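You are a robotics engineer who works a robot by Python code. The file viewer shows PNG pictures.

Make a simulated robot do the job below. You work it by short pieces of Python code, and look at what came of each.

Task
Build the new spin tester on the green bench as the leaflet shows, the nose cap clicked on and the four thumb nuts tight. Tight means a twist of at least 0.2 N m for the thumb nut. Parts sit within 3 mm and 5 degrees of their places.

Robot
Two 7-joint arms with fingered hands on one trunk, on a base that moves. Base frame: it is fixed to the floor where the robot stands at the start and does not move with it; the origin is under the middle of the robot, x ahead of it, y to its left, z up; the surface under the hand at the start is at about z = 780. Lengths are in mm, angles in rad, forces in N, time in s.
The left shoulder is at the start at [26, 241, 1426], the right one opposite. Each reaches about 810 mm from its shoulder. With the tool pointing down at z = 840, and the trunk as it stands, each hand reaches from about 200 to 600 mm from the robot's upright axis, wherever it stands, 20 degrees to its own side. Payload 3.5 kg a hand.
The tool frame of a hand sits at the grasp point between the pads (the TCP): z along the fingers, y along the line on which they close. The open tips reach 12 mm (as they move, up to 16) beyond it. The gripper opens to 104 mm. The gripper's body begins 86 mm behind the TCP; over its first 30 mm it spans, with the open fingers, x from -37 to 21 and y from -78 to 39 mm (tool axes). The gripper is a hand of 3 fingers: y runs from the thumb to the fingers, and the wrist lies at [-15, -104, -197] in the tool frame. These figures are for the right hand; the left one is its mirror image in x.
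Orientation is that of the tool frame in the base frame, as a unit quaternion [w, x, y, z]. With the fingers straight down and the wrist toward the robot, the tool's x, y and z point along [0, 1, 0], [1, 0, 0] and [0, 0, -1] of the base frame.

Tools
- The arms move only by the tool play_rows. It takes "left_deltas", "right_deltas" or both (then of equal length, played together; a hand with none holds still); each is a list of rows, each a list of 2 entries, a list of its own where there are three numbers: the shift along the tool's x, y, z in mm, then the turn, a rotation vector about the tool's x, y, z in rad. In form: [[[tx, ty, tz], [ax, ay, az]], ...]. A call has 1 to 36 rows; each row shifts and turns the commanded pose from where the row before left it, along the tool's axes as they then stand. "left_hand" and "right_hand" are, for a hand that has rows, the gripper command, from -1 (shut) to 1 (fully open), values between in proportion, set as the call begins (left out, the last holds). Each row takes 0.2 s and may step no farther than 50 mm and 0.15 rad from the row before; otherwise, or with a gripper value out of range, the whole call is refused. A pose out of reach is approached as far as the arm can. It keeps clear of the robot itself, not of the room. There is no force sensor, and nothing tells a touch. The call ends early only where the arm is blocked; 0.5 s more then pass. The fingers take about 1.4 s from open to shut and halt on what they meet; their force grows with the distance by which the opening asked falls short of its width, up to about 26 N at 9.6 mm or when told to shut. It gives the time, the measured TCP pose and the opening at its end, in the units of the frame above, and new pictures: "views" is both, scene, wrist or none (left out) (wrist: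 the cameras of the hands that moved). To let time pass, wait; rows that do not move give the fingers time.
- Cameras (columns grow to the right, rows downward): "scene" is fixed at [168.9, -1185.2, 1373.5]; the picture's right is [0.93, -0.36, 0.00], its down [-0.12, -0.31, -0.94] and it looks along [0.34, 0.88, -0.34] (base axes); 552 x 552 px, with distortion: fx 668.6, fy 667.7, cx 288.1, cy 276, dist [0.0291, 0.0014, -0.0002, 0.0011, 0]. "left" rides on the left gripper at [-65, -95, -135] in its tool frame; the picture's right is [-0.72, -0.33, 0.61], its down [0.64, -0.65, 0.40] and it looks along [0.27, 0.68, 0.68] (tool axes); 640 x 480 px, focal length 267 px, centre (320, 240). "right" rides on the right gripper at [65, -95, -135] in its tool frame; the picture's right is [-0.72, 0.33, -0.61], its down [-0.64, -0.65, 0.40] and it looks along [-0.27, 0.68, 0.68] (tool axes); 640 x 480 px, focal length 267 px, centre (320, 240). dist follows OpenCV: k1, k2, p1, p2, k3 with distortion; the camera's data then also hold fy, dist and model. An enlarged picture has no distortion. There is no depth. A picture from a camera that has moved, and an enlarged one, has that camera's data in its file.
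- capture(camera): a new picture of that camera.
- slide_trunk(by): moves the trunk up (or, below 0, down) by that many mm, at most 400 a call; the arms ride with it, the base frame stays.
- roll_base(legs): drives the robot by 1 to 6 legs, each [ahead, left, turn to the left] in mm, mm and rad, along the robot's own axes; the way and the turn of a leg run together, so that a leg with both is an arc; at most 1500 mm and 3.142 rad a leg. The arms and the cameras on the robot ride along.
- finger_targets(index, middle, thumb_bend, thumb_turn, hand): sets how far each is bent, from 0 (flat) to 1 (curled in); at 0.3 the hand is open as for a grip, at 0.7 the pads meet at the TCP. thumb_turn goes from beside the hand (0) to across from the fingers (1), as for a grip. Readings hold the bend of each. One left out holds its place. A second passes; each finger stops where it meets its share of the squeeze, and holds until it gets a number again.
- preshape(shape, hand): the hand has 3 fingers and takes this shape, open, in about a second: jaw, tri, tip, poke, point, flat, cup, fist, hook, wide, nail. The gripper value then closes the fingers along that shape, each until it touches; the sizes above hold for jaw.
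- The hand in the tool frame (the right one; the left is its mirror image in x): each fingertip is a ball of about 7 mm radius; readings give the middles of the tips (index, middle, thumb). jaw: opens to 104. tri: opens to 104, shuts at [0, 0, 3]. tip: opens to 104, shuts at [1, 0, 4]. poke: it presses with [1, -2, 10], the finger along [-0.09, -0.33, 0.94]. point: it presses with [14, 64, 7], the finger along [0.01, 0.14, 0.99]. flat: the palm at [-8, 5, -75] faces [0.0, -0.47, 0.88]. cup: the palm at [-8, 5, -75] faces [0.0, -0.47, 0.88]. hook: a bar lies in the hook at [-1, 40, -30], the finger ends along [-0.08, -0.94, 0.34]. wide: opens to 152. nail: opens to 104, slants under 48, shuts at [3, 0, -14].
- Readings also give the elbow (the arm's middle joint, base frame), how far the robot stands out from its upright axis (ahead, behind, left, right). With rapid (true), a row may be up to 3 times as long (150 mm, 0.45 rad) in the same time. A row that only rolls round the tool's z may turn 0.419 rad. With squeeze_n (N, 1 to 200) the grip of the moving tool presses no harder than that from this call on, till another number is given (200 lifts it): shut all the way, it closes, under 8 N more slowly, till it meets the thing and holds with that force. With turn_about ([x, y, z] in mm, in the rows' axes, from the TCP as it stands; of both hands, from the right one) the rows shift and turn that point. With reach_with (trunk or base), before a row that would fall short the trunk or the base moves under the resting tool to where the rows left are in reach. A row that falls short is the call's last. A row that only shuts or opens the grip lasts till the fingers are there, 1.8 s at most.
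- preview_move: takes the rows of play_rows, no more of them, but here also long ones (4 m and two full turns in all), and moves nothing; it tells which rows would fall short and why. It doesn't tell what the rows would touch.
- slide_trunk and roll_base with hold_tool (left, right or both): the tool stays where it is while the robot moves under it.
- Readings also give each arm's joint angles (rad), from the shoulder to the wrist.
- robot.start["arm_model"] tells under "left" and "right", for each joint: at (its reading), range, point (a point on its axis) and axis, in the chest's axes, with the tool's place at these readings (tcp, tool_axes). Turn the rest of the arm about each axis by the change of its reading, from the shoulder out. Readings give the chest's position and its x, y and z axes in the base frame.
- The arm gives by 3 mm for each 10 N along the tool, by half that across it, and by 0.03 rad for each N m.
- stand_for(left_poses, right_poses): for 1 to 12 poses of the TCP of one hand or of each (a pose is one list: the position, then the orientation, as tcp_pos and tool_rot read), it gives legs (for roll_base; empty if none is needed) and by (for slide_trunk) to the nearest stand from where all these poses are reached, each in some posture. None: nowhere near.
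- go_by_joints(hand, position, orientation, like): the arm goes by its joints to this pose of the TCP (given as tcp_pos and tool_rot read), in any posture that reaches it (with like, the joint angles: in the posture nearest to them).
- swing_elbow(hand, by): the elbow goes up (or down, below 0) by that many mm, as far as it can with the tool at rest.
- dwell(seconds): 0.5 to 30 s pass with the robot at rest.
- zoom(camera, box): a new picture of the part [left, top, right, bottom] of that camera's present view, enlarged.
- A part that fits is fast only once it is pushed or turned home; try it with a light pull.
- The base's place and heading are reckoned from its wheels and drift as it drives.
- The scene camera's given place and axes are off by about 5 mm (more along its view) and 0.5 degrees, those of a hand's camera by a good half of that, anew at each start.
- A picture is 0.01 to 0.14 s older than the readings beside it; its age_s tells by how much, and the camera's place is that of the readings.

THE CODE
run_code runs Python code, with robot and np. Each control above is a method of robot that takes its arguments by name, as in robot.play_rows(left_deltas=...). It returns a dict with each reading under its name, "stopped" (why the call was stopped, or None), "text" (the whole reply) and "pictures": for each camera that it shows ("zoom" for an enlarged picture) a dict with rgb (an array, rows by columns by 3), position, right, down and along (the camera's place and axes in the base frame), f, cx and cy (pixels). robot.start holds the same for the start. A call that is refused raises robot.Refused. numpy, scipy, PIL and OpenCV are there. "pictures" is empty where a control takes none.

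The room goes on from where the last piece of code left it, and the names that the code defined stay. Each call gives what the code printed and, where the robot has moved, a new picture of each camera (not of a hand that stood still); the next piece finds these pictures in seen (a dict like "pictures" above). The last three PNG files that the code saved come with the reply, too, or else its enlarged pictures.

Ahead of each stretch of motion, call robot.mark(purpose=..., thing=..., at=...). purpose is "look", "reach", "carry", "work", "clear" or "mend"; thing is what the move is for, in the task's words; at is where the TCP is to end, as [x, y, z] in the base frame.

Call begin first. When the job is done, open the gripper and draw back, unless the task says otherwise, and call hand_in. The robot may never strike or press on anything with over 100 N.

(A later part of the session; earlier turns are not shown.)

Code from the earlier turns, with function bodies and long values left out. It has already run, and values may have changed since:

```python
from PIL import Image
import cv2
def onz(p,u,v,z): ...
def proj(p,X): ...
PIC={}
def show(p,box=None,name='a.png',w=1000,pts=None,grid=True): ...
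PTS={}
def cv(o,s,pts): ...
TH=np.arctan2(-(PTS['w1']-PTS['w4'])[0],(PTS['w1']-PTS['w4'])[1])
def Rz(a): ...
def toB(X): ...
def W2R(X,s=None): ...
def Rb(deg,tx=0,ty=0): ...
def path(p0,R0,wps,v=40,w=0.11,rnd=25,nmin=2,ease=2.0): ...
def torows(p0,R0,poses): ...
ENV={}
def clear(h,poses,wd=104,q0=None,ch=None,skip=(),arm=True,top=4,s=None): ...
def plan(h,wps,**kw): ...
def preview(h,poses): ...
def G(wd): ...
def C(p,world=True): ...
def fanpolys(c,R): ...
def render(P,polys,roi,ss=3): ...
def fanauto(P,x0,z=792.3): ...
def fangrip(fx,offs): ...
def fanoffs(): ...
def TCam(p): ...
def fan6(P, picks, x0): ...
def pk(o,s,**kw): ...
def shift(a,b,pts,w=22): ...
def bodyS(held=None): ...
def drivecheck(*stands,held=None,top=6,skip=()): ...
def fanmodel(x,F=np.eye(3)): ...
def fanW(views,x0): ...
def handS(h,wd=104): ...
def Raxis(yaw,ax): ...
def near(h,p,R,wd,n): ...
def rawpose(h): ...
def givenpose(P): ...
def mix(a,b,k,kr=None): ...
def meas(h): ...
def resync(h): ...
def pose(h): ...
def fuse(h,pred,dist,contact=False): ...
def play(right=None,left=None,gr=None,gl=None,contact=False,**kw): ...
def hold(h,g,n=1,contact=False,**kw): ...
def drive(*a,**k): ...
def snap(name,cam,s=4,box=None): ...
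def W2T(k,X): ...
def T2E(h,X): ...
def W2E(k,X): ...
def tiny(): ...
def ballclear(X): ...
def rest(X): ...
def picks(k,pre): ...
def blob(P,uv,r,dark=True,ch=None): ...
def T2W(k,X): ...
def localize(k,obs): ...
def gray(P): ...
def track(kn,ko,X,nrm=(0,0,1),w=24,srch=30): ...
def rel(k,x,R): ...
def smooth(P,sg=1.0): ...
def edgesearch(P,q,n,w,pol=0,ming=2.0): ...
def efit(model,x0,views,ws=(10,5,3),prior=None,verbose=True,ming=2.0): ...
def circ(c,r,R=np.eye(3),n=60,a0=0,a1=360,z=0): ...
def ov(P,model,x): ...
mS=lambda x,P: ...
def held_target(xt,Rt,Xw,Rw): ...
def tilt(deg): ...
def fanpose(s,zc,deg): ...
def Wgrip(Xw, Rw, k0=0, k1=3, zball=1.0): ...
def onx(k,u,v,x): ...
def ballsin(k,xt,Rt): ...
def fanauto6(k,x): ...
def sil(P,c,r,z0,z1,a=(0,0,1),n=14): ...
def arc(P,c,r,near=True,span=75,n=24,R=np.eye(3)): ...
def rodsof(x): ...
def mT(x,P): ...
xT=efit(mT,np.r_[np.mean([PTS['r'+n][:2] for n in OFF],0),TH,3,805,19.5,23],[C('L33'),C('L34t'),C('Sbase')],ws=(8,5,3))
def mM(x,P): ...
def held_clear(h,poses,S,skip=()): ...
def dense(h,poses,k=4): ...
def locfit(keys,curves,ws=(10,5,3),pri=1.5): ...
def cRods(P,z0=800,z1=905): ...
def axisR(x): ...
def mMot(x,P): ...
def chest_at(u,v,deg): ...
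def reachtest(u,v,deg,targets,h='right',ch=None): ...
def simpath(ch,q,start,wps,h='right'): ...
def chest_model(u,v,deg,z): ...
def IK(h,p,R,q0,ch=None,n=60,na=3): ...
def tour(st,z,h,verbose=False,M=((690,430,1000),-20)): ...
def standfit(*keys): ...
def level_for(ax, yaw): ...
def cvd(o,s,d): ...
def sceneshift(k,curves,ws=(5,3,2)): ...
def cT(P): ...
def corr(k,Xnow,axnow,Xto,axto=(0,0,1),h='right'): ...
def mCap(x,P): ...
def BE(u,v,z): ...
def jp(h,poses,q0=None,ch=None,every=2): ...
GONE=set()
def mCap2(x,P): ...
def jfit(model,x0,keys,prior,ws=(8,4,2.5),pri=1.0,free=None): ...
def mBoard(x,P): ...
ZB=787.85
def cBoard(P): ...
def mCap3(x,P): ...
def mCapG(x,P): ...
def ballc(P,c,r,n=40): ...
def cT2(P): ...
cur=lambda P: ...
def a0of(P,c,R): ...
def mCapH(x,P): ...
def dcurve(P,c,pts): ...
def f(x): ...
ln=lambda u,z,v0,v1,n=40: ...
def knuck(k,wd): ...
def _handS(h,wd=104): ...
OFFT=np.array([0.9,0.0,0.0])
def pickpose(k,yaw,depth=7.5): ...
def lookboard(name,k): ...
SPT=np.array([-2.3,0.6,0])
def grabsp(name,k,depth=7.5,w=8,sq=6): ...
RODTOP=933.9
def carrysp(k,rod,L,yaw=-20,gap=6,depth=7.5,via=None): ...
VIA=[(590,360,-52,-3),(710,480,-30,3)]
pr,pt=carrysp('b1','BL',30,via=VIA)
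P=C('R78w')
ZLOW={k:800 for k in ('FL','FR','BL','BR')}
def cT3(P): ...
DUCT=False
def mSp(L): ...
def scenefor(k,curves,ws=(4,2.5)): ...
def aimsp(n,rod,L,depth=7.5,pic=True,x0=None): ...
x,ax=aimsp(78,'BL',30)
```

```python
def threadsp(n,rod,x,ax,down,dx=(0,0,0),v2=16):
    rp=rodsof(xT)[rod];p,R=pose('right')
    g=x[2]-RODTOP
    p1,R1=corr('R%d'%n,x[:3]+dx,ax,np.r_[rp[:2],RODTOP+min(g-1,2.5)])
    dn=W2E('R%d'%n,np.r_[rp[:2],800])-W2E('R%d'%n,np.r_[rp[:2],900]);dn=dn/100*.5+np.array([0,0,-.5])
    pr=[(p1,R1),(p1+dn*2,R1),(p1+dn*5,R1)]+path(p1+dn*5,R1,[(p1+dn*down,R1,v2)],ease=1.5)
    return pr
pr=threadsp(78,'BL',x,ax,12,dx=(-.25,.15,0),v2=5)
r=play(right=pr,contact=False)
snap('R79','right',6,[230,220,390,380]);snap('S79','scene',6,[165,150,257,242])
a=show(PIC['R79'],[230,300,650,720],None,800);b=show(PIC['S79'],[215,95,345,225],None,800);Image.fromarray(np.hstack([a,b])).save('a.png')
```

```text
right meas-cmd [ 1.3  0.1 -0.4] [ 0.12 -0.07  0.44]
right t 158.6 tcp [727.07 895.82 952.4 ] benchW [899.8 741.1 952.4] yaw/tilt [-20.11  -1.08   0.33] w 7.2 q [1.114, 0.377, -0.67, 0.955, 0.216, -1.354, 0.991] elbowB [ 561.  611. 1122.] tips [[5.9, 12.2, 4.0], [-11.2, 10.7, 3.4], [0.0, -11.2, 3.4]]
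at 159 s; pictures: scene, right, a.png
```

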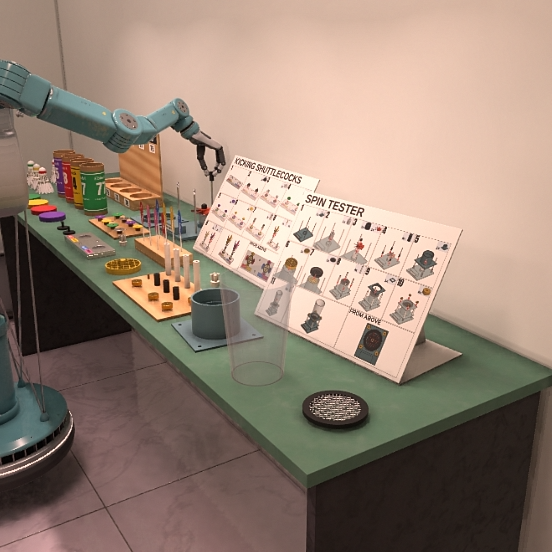

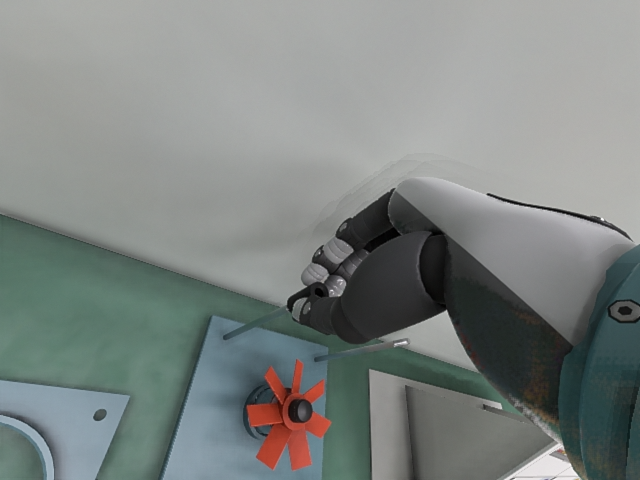

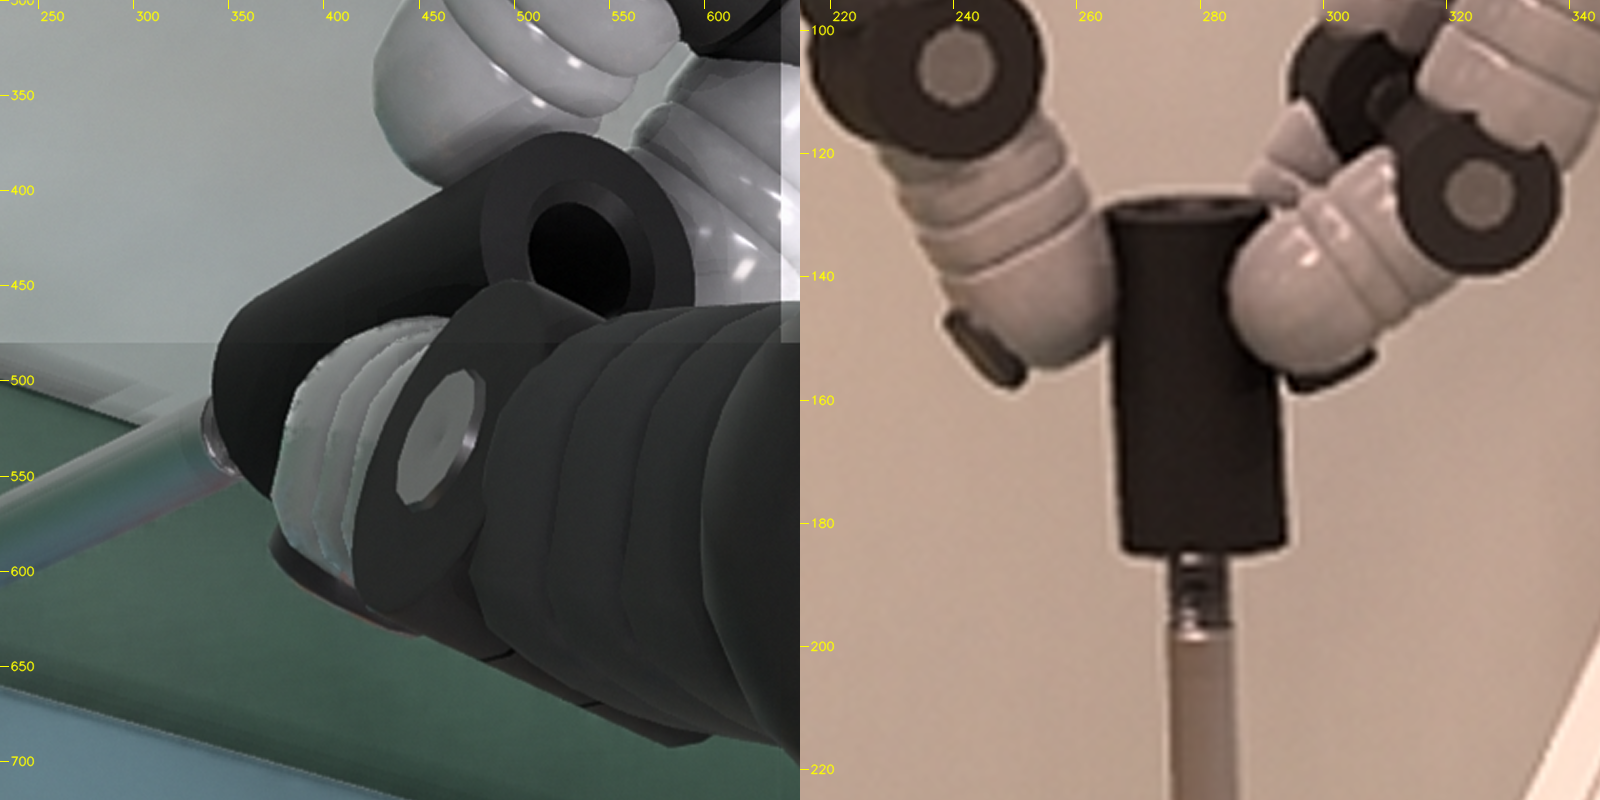

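```python
p,R=pose('right');pe=np.r_[p[:2]+[.3,0],865.5]
robot.mark(purpose='carry',thing='short black spacer',at=[float(a) for a in pe])
pr=plan('right',[(pe,R)],v=22,ease=1.5);clear('right',pr,22,skip=('rodBL',))
r=play(right=pr)
robot.mark(purpose='clear',thing='short black spacer',at=[float(a) for a in pe+[0,0,100]])
r=hold('right',G(22),1)
snap('R80w','right',4);snap('S80','scene',6,[165,150,257,242]);locfit(['R80w'],cT3)
a=show(PIC['R80w'],[700,700,1700,1700],None,800,pts=[proj(C('R80w'),c) for c in cT3(C('R80w'))]);b=show(PIC['S80'],[130,100,430,400],None,800);Image.fromarray(np.hstack([a,b])).save('a.png')
print(W2T('R80w',np.r_[rodsof(xT)['BL'][:2],RODTOP]))
```

```text
right clear: [('wall', 9, 'finger', 5), ('fan', 31, 'finger', 5), ('rodFL', 48, 'palm', 5), ('motor', 58, 'finger', 5)] ('ikerr 0.0', 'q', [1.06, 0.3, -0.71, 0.71, 0.16, -1.11, 1.06], 'elbow', [549.0, 629.0, 1103.0])
right meas-cmd [ 0.9 -0.8  1.5] [0.1  0.07 0.25]
right t 160.4 tcp [727.84 895.42 866.29] benchW [900.5 740.5 866.3] yaw/tilt [-19.96  -1.03   0.38] w 7.6 q [1.07, 0.293, -0.723, 0.675, 0.175, -1.084, 1.052] elbowB [ 548.  632. 1110.] tips [[5.9, 12.2, 4.0], [-11.2, 10.7, 3.4], [0.0, -11.2, 3.4]]
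right meas-cmd [ 0.6 -0.6  1. ] [ 0.11 -0.07  0.12]
right t 161.6 tcp [728.07 895.2  866.63] benchW [900.6 740.3 866.6] yaw/tilt [-19.91  -1.05   0.43] w 20.3 q [1.07, 0.295, -0.723, 0.675, 0.175, -1.084, 1.052] elbowB [ 548.  632. 1110.] tips [[6.0, 18.1, 4.3], [-11.2, 17.9, 3.9], [0.1, -18.6, 3.3]]
R80w nz [-0.06 -0.15 -0.33] [ 0.   -0.01  0.02] inl 81 / 86
[ -1.17   1.58 -67.58]
at 162 s; pictures: scene, right, a.png
```

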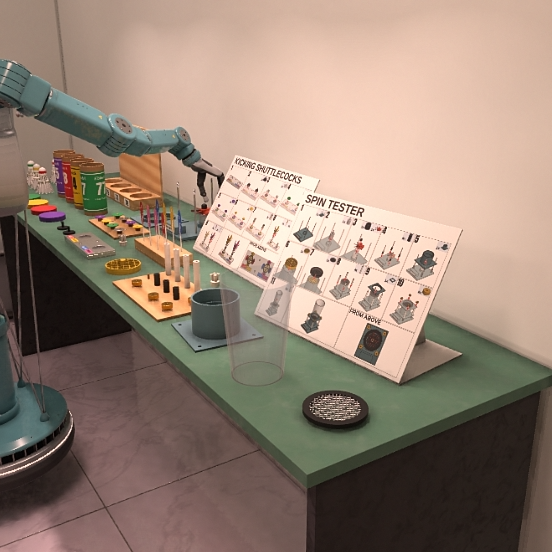

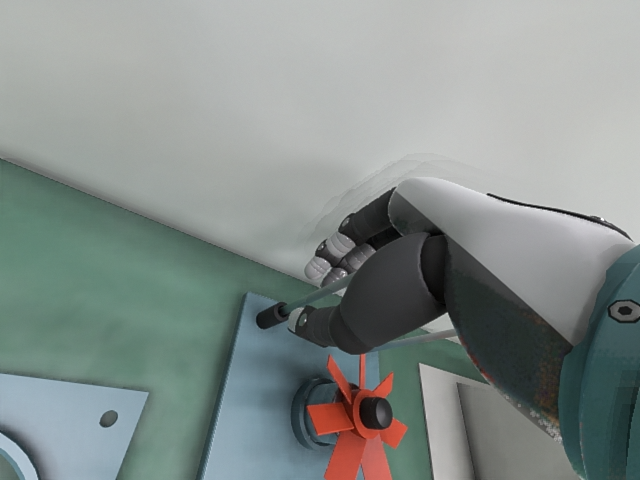

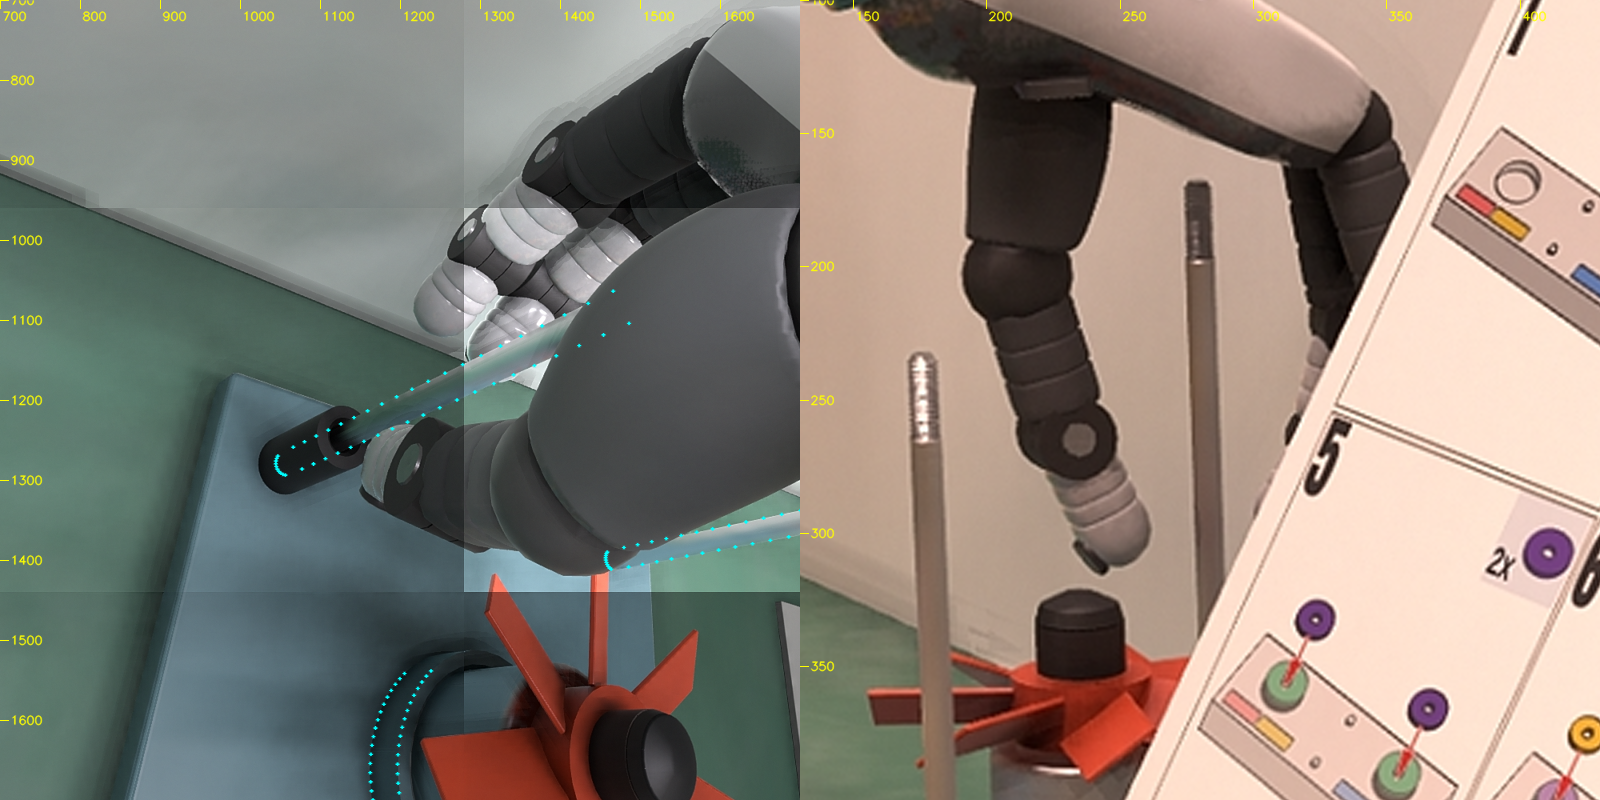

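```python
ZLOW['BL']=828;ENV['sBL']=('c',toB(rodsof(xT)['BL'])[:2],7.5,793,824)
def tosp(k,yaw,rod,up=955,via=None,wd=25,hov=22,go=True):
    p,R=pose('right');pg,Rg=pickpose(k,yaw)
    via=via or [(710,480,-30,975),(590,355,-52,968)]
    wp=[(np.r_[p[:2],up],R,30)]+[(BE(u,v,z),Rb(y)) for u,v,y,z in via]+[(np.r_[pg[:2],max(905,pg[2]+65)],Rg),(pg+[0,0,hov],Rg,22)]
    pr=plan('right',wp,v=42,rnd=18)
    clear('right',pr,wd,skip=('rod'+rod,),arm=False);clear('right',[a for a in dense(pr,*pose('right'))] if False else pr[1:],wd,arm=False,top=2);clear('right',[(pg,Rg)],wd,skip=(k,),arm=False)
    preview('right',pr+[(pg,Rg)]);print(len(pr));return pr,pg
pr,pg=tosp('b2',-65,'BL',up=962)
```

```text
right clear: [('wall', 8, 'finger', 0), ('b2', 10, 'finger', 23), ('w3', 24, 'finger', 23), ('b3', 24, 'finger', 23)] 
right clear: [('wall', 8, 'finger', 0), ('rodBL', 10, 'finger', 0)] 
right clear: [('b3', 12, 'finger', 0), ('nutC', 16, 'finger', 0), ('table', 22, 'finger', 0), ('w3', 24, 'finger', 0)] 
every row is in reach
24
at 162 s; pictures: scene
```

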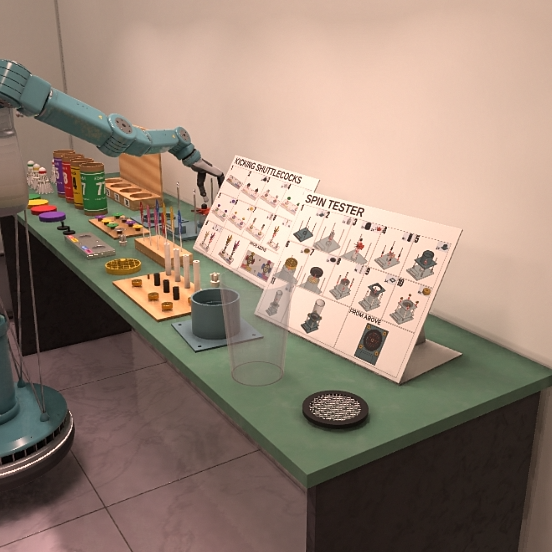

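```python
clear('right',dense('right',pr)[16:-12],25,arm=False,top=5)
robot.mark(purpose='reach',thing='short black spacer',at=[float(a) for a in pg])
r=play(right=pr,gr=G(25.5))
t=lookboard('R81','b2');P=C('R81')
show(PIC['R81'],[500,500,1700,1600],'a.png',900,pts=[proj(P,c) for c in cBoard(P)])
```

```text
right clear: [('wall', 13, 'finger', 0), ('rodBL', 16, 'finger', 0), ('rodFR', 24, 'finger', 16), ('leafK', 25, 'finger', 22), ('feathers', 25, 'finger', 46)] 
right meas-cmd [-2.7  1.5  2.1] [-0.3   0.1  -0.16]
right t 167.3 tcp [427.88 360.03 837.22] benchW [499.1 276.3 837.2] yaw/tilt [-65.13  -0.15  -0.22] w 23.6 q [-0.768, 0.429, 0.798, 2.018, 0.222, -1.25, 1.192] elbowB [ 163.  393. 1064.] tips [[5.9, 20.3, 4.0], [-10.3, 19.8, 4.4], [-0.4, -19.9, 2.9]]
R81 nz [ 0.81  0.01 -0.32] [-0.27  0.    0.06] inl 143 / 158
b2 top in tool [-1.18  3.53 19.62] offset [-0.92  0.72 -0.24]
a.png origin 500 500 scale 0.75
at 167 s; pictures: scene, right, a.png
```

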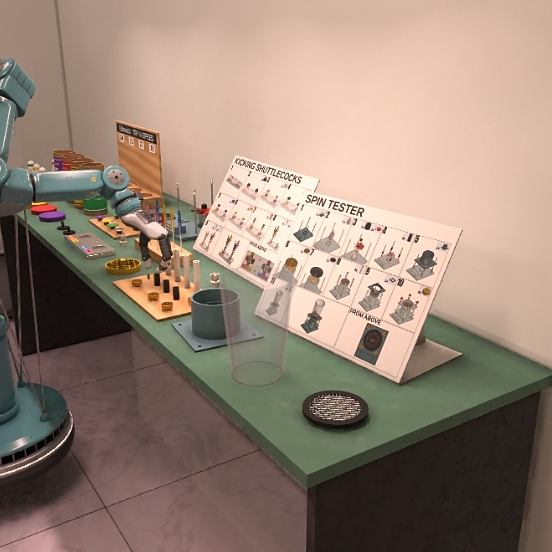

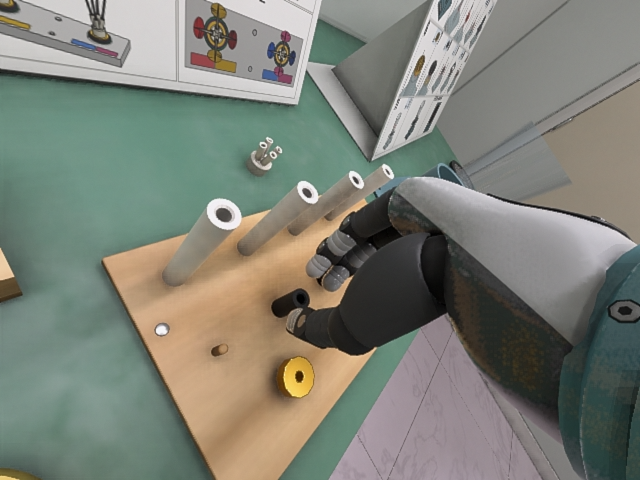

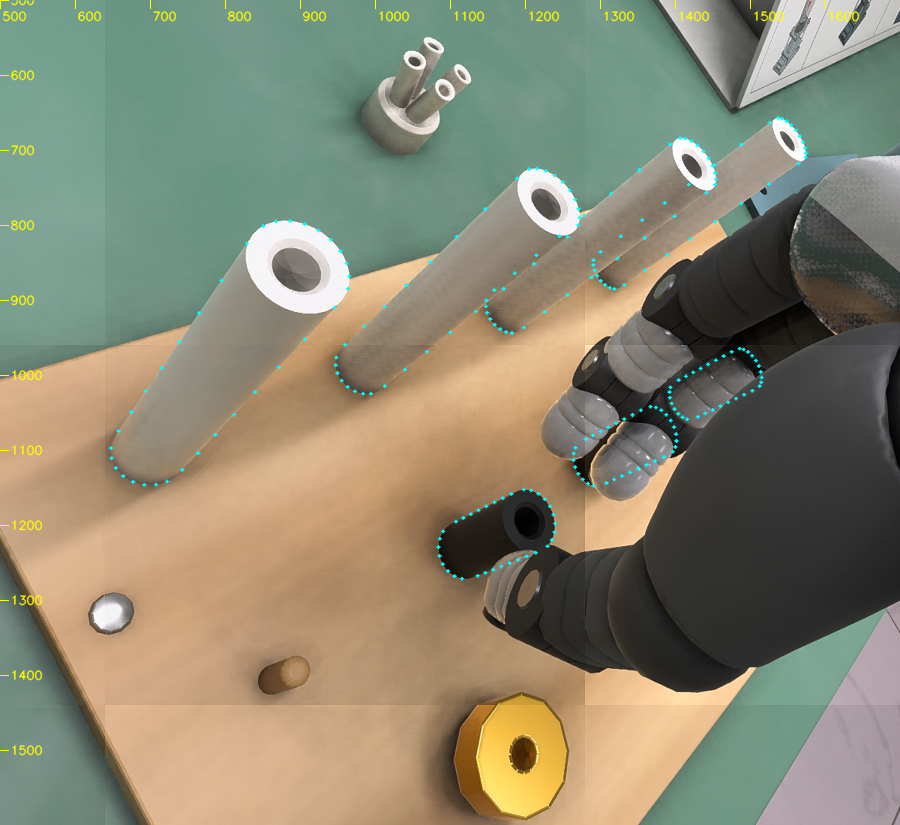

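```python
grabsp('R81','b2',depth=8.5)
def carrysp(k,rod,L,yaw=-20,gap=7,depth=7.5,via=None,lift=25):
    GONE.add(k);ENV.pop(k,None)
    p,R=pose('right');Rt=Rb(yaw);bt=SPT+[0,0.5,4.5-depth+L]
    pt=W2R(np.r_[rodsof(xT)[rod][:2],RODTOP+gap])+OFFT-Rt@bt
    zc=958+bt[2];via=via or VIA
    wp=[(p+[0,0,lift],R,14),(np.r_[p[:2],max(p[2]+70,884+bt[2])],R)]+[(np.r_[BE(u,v,0)[:2],zc+dz],Rb(y)) for u,v,y,dz in via]+[(pt+[-3,-3,20],Rt,38),(pt,Rt,12)]
    pr=plan('right',wp,v=42);d=dense('right',pr)
    clear('right',d[8:],12,arm=False);held_clear('right',d[12:-12],[np.r_[bt-[0,0,z],7.5] for z in np.arange(5,L,10)]);print(len(pr))
    r=robot.preview_move(right_deltas=torows(*pose('right'),pr+[(pt-[0,0,z],Rt) for z in (30,60,95)])[:36]);print(r['text'].split('\n')[0][:300])
    return pr,pt
pr,pt=carrysp('b2','BR',30,depth=8.5)
snap('R82','right',6,[230,220,390,380]);show(PIC['R82'],[200,200,800,750],name='a.png',w=700)
```

```text
right meas-cmd [ 0.2 -0.9 -0.7] [-0.16 -0.16 -0.09]
right t 168.7 tcp [430.64 357.89 812.3 ] benchW [501.4 273.6 812.3] yaw/tilt [-65.17   0.1    0.19] w 23.6 q [-0.744, 0.429, 0.752, 1.939, 0.195, -1.18, 1.21] elbowB [ 170.  401. 1062.] tips [[5.9, 20.3, 4.0], [-10.3, 19.8, 4.4], [-0.4, -19.9, 2.9]]
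right meas-cmd [-0.1 -0.3 -0.4] [-0.06 -0.07 -0.05]
right t 169.8 tcp [430.64 357.89 812.3 ] benchW [501.4 273.6 812.3] yaw/tilt [-65.17   0.1    0.19] w 8.7 q [-0.744, 0.429, 0.752, 1.941, 0.195, -1.18, 1.21] elbowB [ 170.  401. 1062.] tips [[6.3, 12.4, 3.8], [-11.2, 11.7, 4.2], [0.0, -11.2, 2.8]]
right clear: [('leafK', 3, 'finger', 51), ('wall', 11, 'finger', 75), ('b3', 24, 'finger', 0), ('rodBR', 25, 'finger', 75)] 
held clear [('feathers', (21, 24)), ('leafK', (26, 46)), ('rodBR', (27, 59)), ('w2', (36, 6))]
21
every row is in reach
a.png origin 200 200 scale 1.1667
at 170 s; pictures: scene, right, a.png
```

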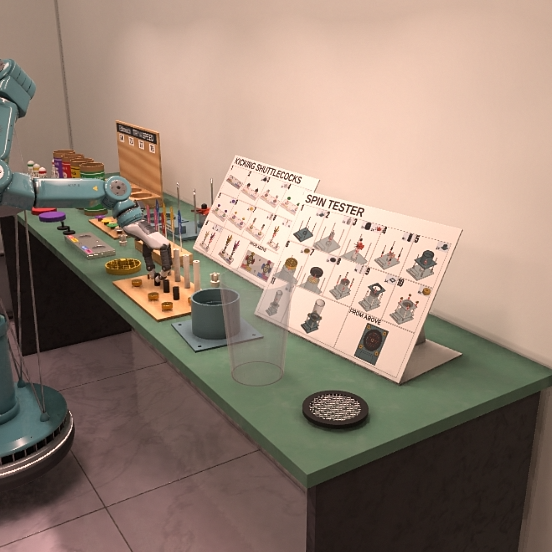

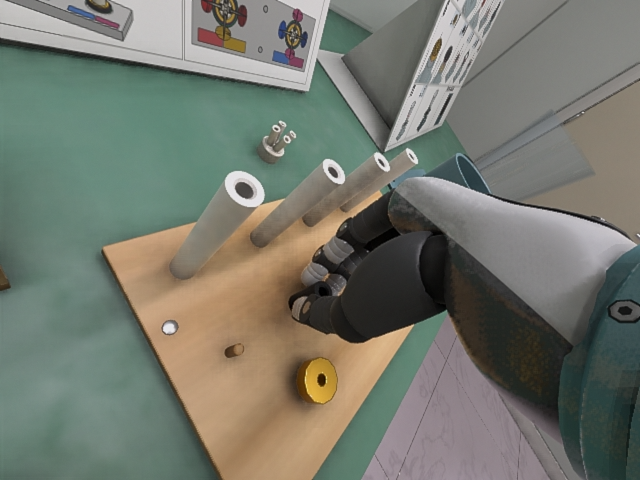

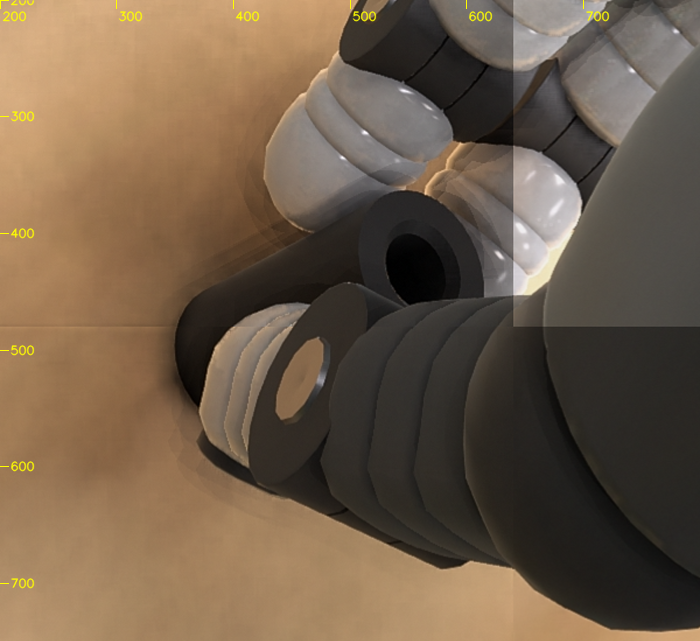

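```python
VIAR=[(590,360,-52,-3),(700,470,-32,3),(775,585,-24,3)]
pr,pt=carrysp('b2','BR',30,depth=8.5,via=VIAR)
robot.mark(purpose='carry',thing='short black spacer',at=[float(a) for a in pt])
r=play(right=pr)
def looks(n):
    snap('R%dw'%n,'right',4);snap('R%d'%n,'right',6,[230,220,390,380]);snap('S%d'%n,'scene',6,[165,150,257,242])
looks(83)
P=C('R83w');show(PIC['R83w'],name='a.png',w=1100,pts=[proj(P,c) for c in cT3(P)]);show(PIC['S83'],[100,0,500,400],name='c.png',w=700)
```

```text
right clear: [('wall', 11, 'finger', 75), ('b3', 25, 'finger', 0), ('rodBR', 25, 'finger', 75), ('w3', 26, 'finger', 0)] 
held clear [('feathers', (22, 24)), ('rodBR', (27, 59)), ('w2', (36, 6)), ('rodFR', (40, 48))]
21
every row is in reach
right meas-cmd [-1.3 -0.1  1.1] [-0.03 -0.1  -0.14]
right t 174.7 tcp [750.4  778.   967.76] benchW [899.  621.  967.8] yaw/tilt [-20.11  -0.09  -0.01] w 7.6 q [1.011, 0.653, -0.579, 1.141, 0.38, -1.361, 0.859] elbowB [ 548.  522. 1122.] tips [[6.2, 11.3, 3.6], [-10.9, 10.6, 3.7], [-0.6, -11.9, 3.5]]
a.png origin 0 0 scale 0.4297
c.png origin 100 0 scale 1.75
at 175 s; pictures: scene, right, a.png, c.png
```

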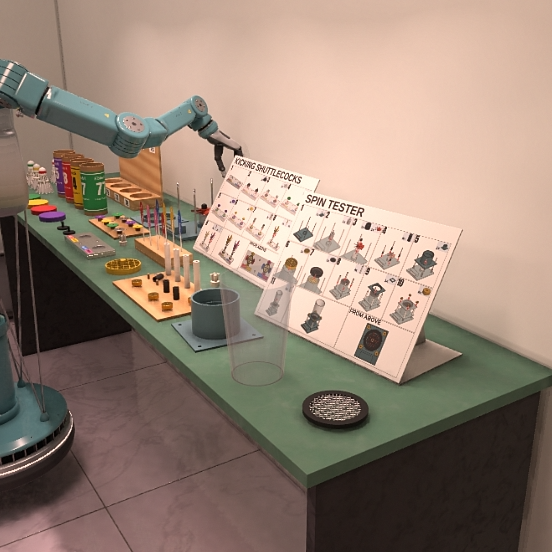

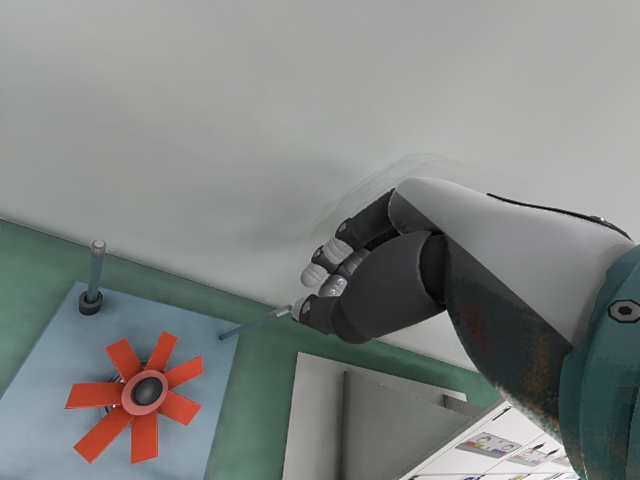

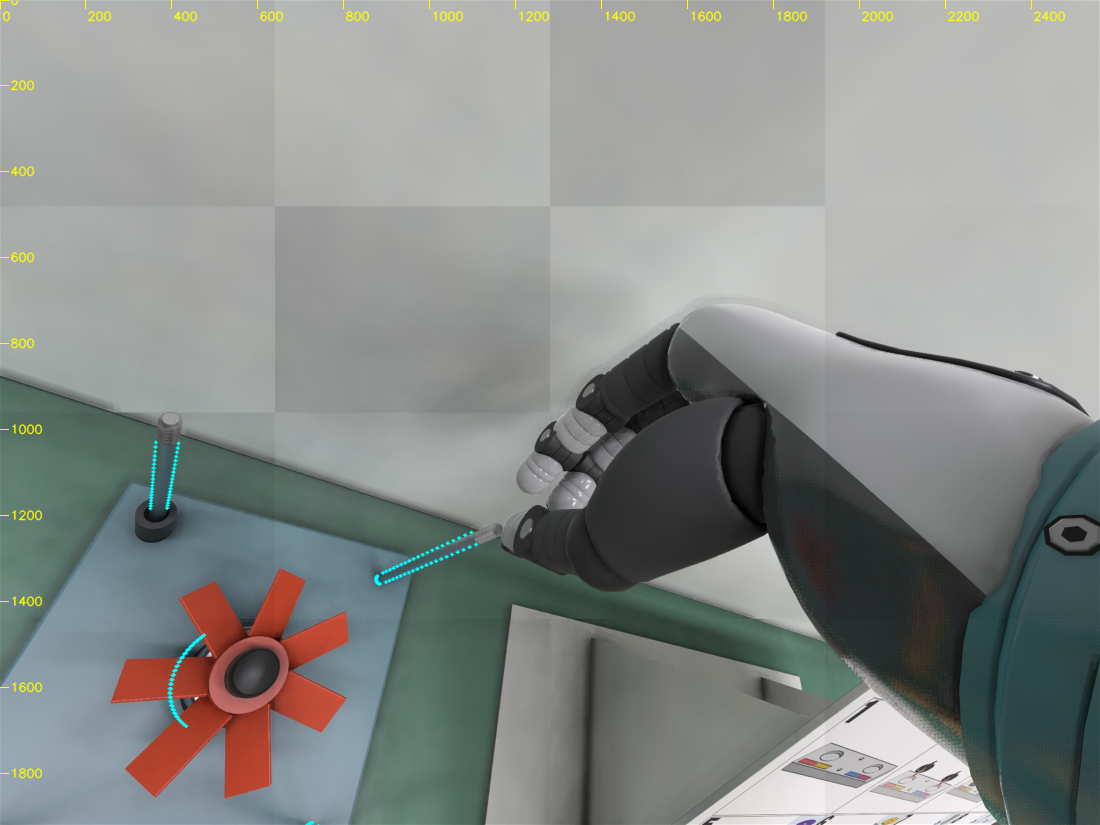

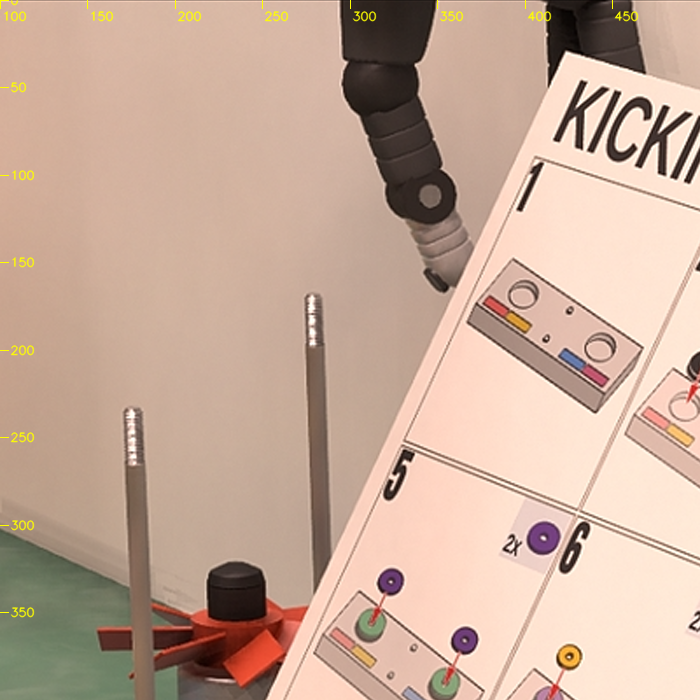

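```python
snap('S83b','scene',6,[110,235,202,327]);snap('S83c','scene',3,[60,170,260,370])
show(PIC['S83b'],name='a.png',w=1000);show(PIC['S83c'],name='b.png',w=1100)
```

```text
a.png origin 0 0 scale 1.8116
b.png origin 0 0 scale 0.9964
at 175 s; pictures: a.png, b.png
```

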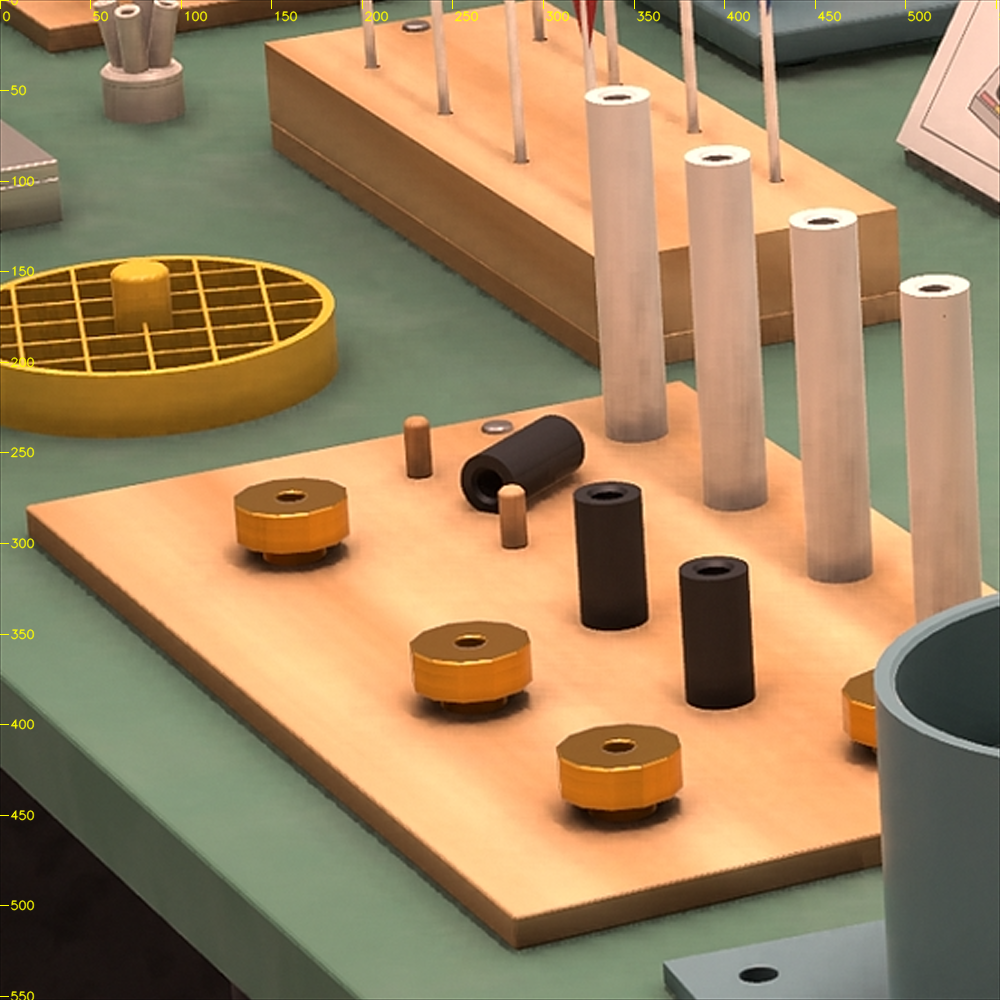

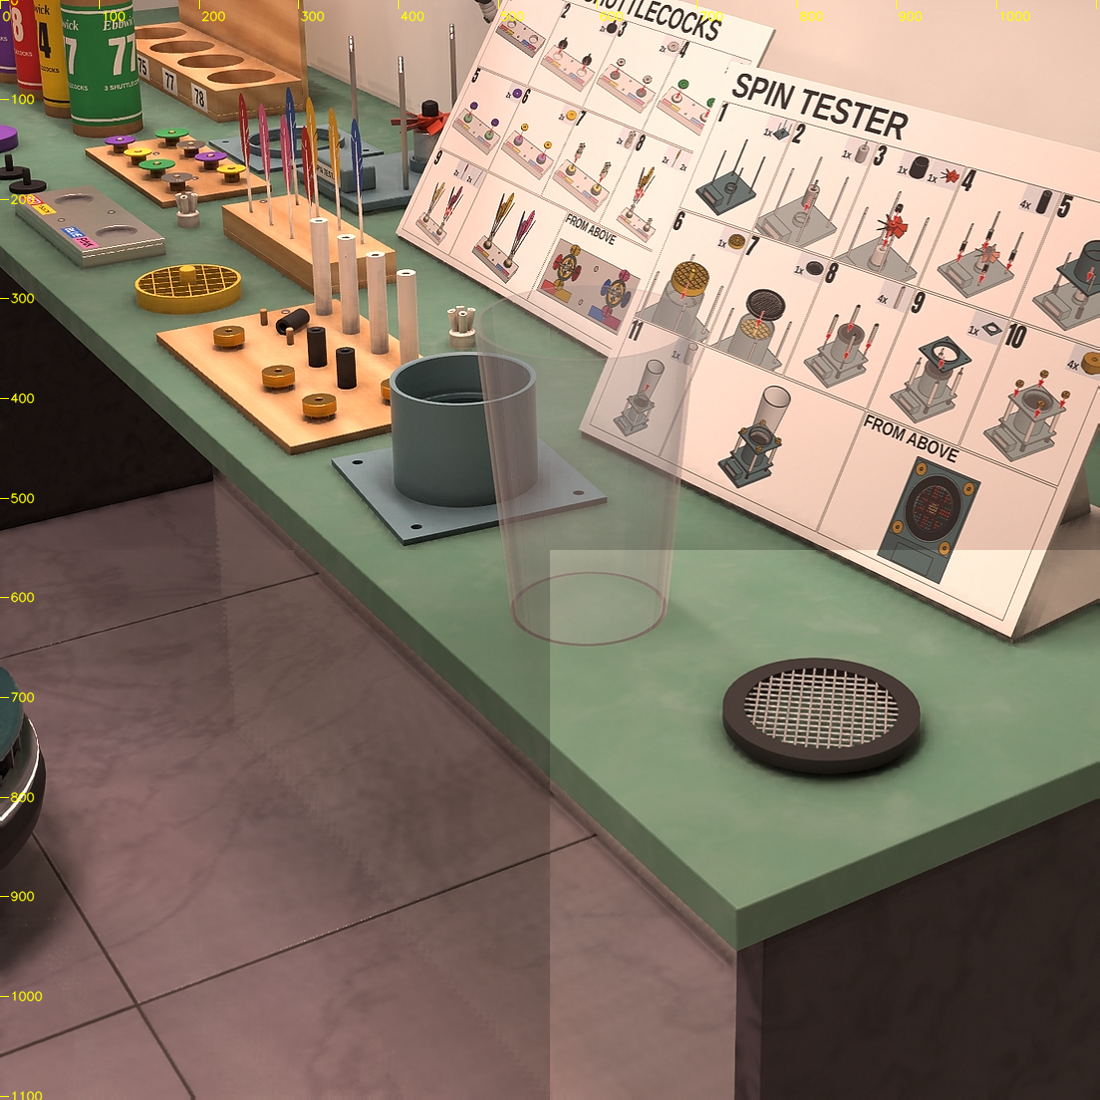

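```python
S=C('S83b')
def mLie(x,P):
    a=np.array([np.cos(x[2]),np.sin(x[2]),0]);c=np.r_[x[:2],ZB+7.45];R=np.stack([np.cross([0,0,1],a),[0,0,1.],a],1)
    e=-1 if (P['position']-c)@a<0 else 1
    far=circ(c-e*a*15,7.45,R,40);d=P['position']-c;d=d-a*(d@a);keep=((far-(c-e*a*15))@d)>1.5*np.linalg.norm(d)
    a0=np.degrees(np.arctan2(d@R[:,1],d@R[:,0]))
    return sil(P,c,7.45,-13,13,a,12)+[circ(c+e*a*15,7.45,R,30),circ(c-e*a*15,7.45,R,14,a0-75,a0+75)]
q=cv((0,0),1.8116,[(487,484),(562,445)]);A=onz(S,*q[0],ZB+7.45);Bq=onz(S,*q[1],ZB+7.45);print(toB(A),toB(Bq),np.linalg.norm(A-Bq))
xL=efit(mLie,np.r_[(A+Bq)[:2]/2,np.arctan2(*(Bq-A)[1::-1])],[S],ws=(5,3,2));print(toB(np.r_[xL[:2],0]),np.degrees(xL[2]-TH))
show(PIC['S83b'],[210,200,360,320],'a.png',900,pts=[proj(S,c) for c in mLie(xL,S)]+[proj(S,np.array([np.r_[PTS[k][:2],ZB+z] for k in ('b1','b2') for z in (0,13)]))])
```

```text
[503.5  293.21 795.3 ] [528.78 308.51 795.3 ] 29.55431987196045
fit [437.67 406.17   0.83] inliers 39 of 68 rms 0.4
[515.57 301.19   0.  ] 35.205016488625446
a.png origin 210 200 scale 6.0
at 175 s; pictures: a.png
```

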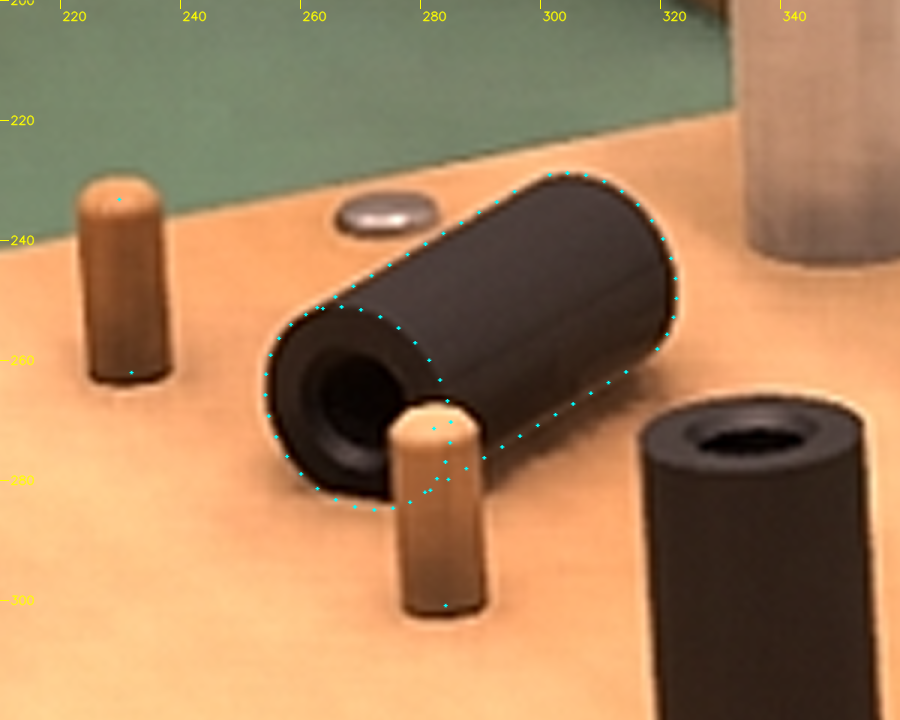

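```python
for k in ('b1','b2'):ENV['peg'+k]=('c',toB(PTS[k])[:2],3,787,802)
a_=np.array([np.cos(xL[2]-TH),np.sin(xL[2]-TH),0]);ENV['lying']=('b',toB(np.r_[xL[:2],ZB+7.45]),np.array([15,7.5,7.5]),Rz(xL[2]-TH))
def tosp(k,yaw,rod,up=962,via=None,wd=25,hov=22):
    p,R=pose('right');pg,Rg=pickpose(k,yaw)
    via=via or [(710,480,-30,975),(590,355,-52,968)]
    wp=([(np.r_[p[:2],up],R,30)] if p[2]<up else [])+[(BE(u,v,z),Rb(y)) for u,v,y,z in via]+[(np.r_[pg[:2],max(905,pg[2]+60)],Rg),(pg+[0,0,hov],Rg,22)]
    pr=plan('right',wp,v=42,rnd=18)
    clear('right',dense('right',pr),wd,arm=False,top=7);clear('right',[(pg,Rg)],wd,skip=(k,),arm=False)
    preview('right',pr+[(pg,Rg)]);print(len(pr));return pr,pg
BACKR=[(775,590,-24,975),(700,470,-32,975),(580,340,-52,965)]
pr,pg=tosp('b3',-65,'BR',via=BACKR)
```

```text
right clear: [('b3', 10, 'finger', 79), ('wall', 11, 'finger', 0), ('feathers', 24, 'finger', 42), ('w4', 24, 'finger', 78), ('b4', 24, 'finger', 79), ('rodBR', 24, 'finger', 4), ('w3', 26, 'finger', 71)] 
right clear: [('b4', 13, 'finger', 0), ('table', 22, 'finger', 0), ('w4', 24, 'finger', 0), ('w3', 25, 'finger', 0)] 
every row is in reach
20
at 175 s; pictures: scene
```

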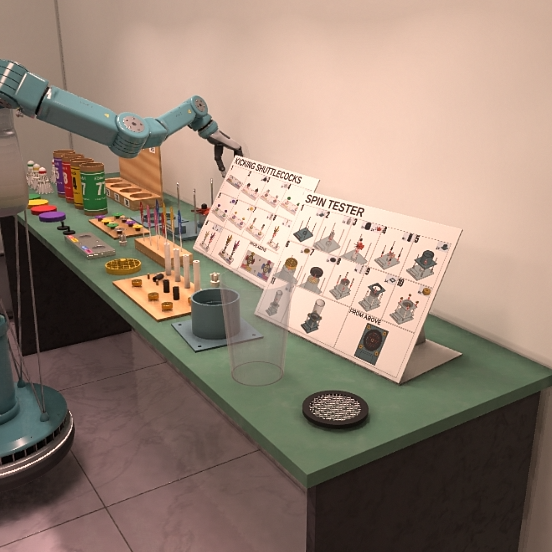

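```python
robot.mark(purpose='reach',thing='short black spacer',at=[float(a) for a in pg])
r=play(right=pr,gr=G(25.5))
t=lookboard('R84','b3');P=C('R84')
xL=efit(mLie,xL,[P,C('S83b')],ws=(10,5,3));print(toB(np.r_[xL[:2],0]),np.degrees(xL[2]-TH))
show(PIC['R84'],[200,500,1700,1600],'a.png',1100,pts=[proj(P,c) for c in cBoard(P)+mLie(xL,P)])
```

```text
right meas-cmd [ 1.3 -0.3 -0. ] [ 0.14 -0.22  0.05]
right t 179.4 tcp [441.86 303.85 835.64] benchW [501.5 218.4 835.6] yaw/tilt [-64.96  -0.02   0.21] w 25.3 q [-0.756, 0.478, 0.901, 1.822, 0.342, -1.124, 1.049] elbowB [ 174.  385. 1071.] tips [[4.9, 20.7, 4.5], [-11.4, 19.8, 3.9], [0.4, -20.9, 3.4]]
R84 nz [ 1.25 -0.15 -0.42] [-0.13 -0.06  0.12] inl 147 / 157
b3 top in tool [-3.58  0.33 17.64] offset [-1.64  0.52  0.14]
fit [437.99 407.95   0.82] inliers 75 of 136 rms 0.67
[516.27 302.87   0.  ] 34.608221285465554
a.png origin 200 500 scale 0.7333
at 179 s; pictures: scene, right, a.png
```

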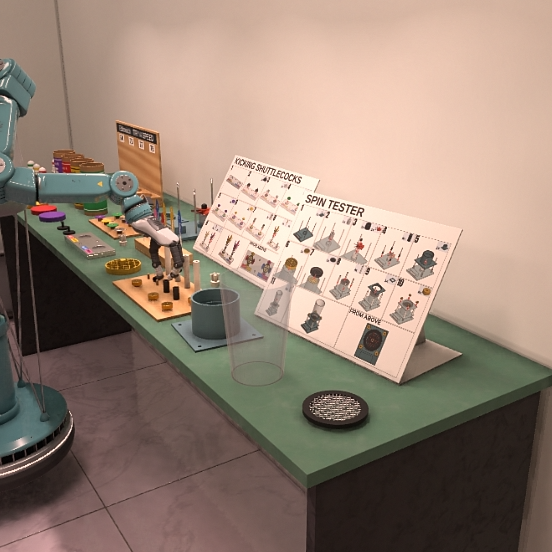

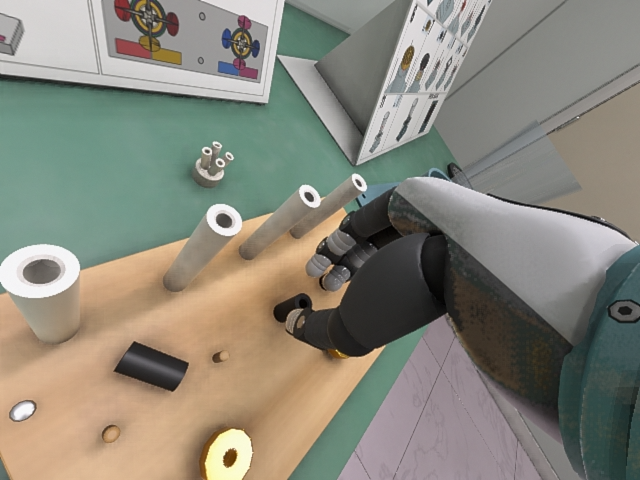

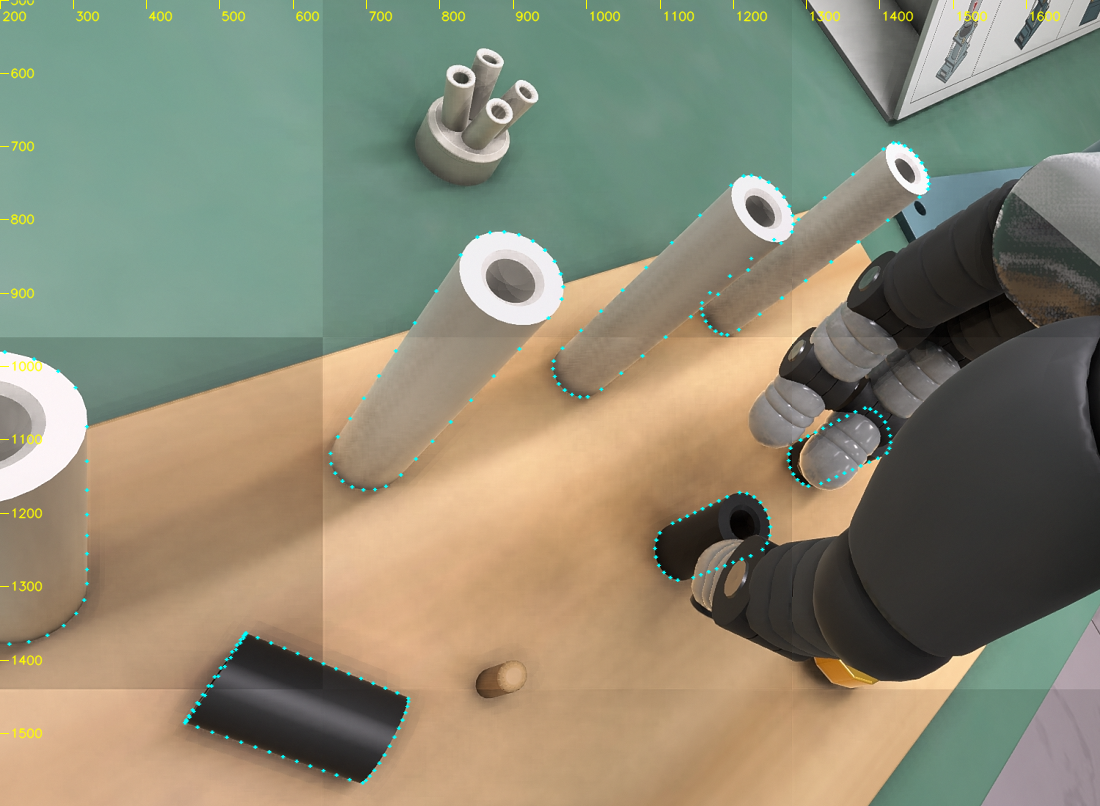

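```python
SPT=np.array([-2.3,1.2,0])
grabsp('R84','b3',depth=8.5,w=4.5,sq=5)
snap('R85a','right',6,[230,220,390,380])
p,R=pose('right')
robot.mark(purpose='carry',thing='short black spacer',at=[float(a) for a in pt])
r=play(right=plan('right',[(p+[0,0,24],R)],v=10,ease=1.0))
snap('R85','right',6,[230,220,390,380]);snap('S85','scene',6,[110,235,202,327])
a=show(PIC['R85a'],[300,280,700,680],None,600);b=show(PIC['R85'],[300,280,700,680],None,600);c=show(PIC['S85'],[250,150,420,320],None,600);Image.fromarray(np.hstack([a,b,c])).save('a.png')
```

```text
right meas-cmd [ 0.2  0.3 -0. ] [ 0.19  0.27 -0.1 ]
right t 180.7 tcp [440.47 303.94 812.99] benchW [500.2 218.8 813. ] yaw/tilt [-65.01   0.3   -0.01] w 25.3 q [-0.721, 0.469, 0.859, 1.761, 0.312, -1.08, 1.047] elbowB [ 180.  389. 1064.] tips [[4.9, 20.7, 4.5], [-11.4, 19.8, 3.9], [0.4, -20.9, 3.4]]
right meas-cmd [ 0.3 -0.3  0.2] [ 0.02  0.1  -0.05]
right t 182.0 tcp [440.47 303.94 812.99] benchW [500.2 218.8 813. ] yaw/tilt [-65.01   0.3   -0.01] w 7.6 q [-0.721, 0.469, 0.859, 1.761, 0.312, -1.08, 1.047] elbowB [ 180.  389. 1064.] tips [[6.2, 8.9, 3.5], [-10.4, 10.3, 4.9], [-0.5, -12.5, 2.2]]
right meas-cmd [-0.1 -0.1  0. ] [ 0.14  0.13 -0.07]
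right t 183.0 tcp [440.43 303.91 837.  ] benchW [500.2 218.8 837. ] yaw/tilt [-65.04   0.38  -0.02] w 6.9 q [-0.754, 0.476, 0.909, 1.826, 0.353, -1.138, 1.037] elbowB [ 177.  386. 1075.] tips [[6.3, 8.1, 4.1], [-10.9, 8.5, 4.3], [0.3, -13.4, 3.2]]
at 183 s; pictures: scene, right, a.png
```

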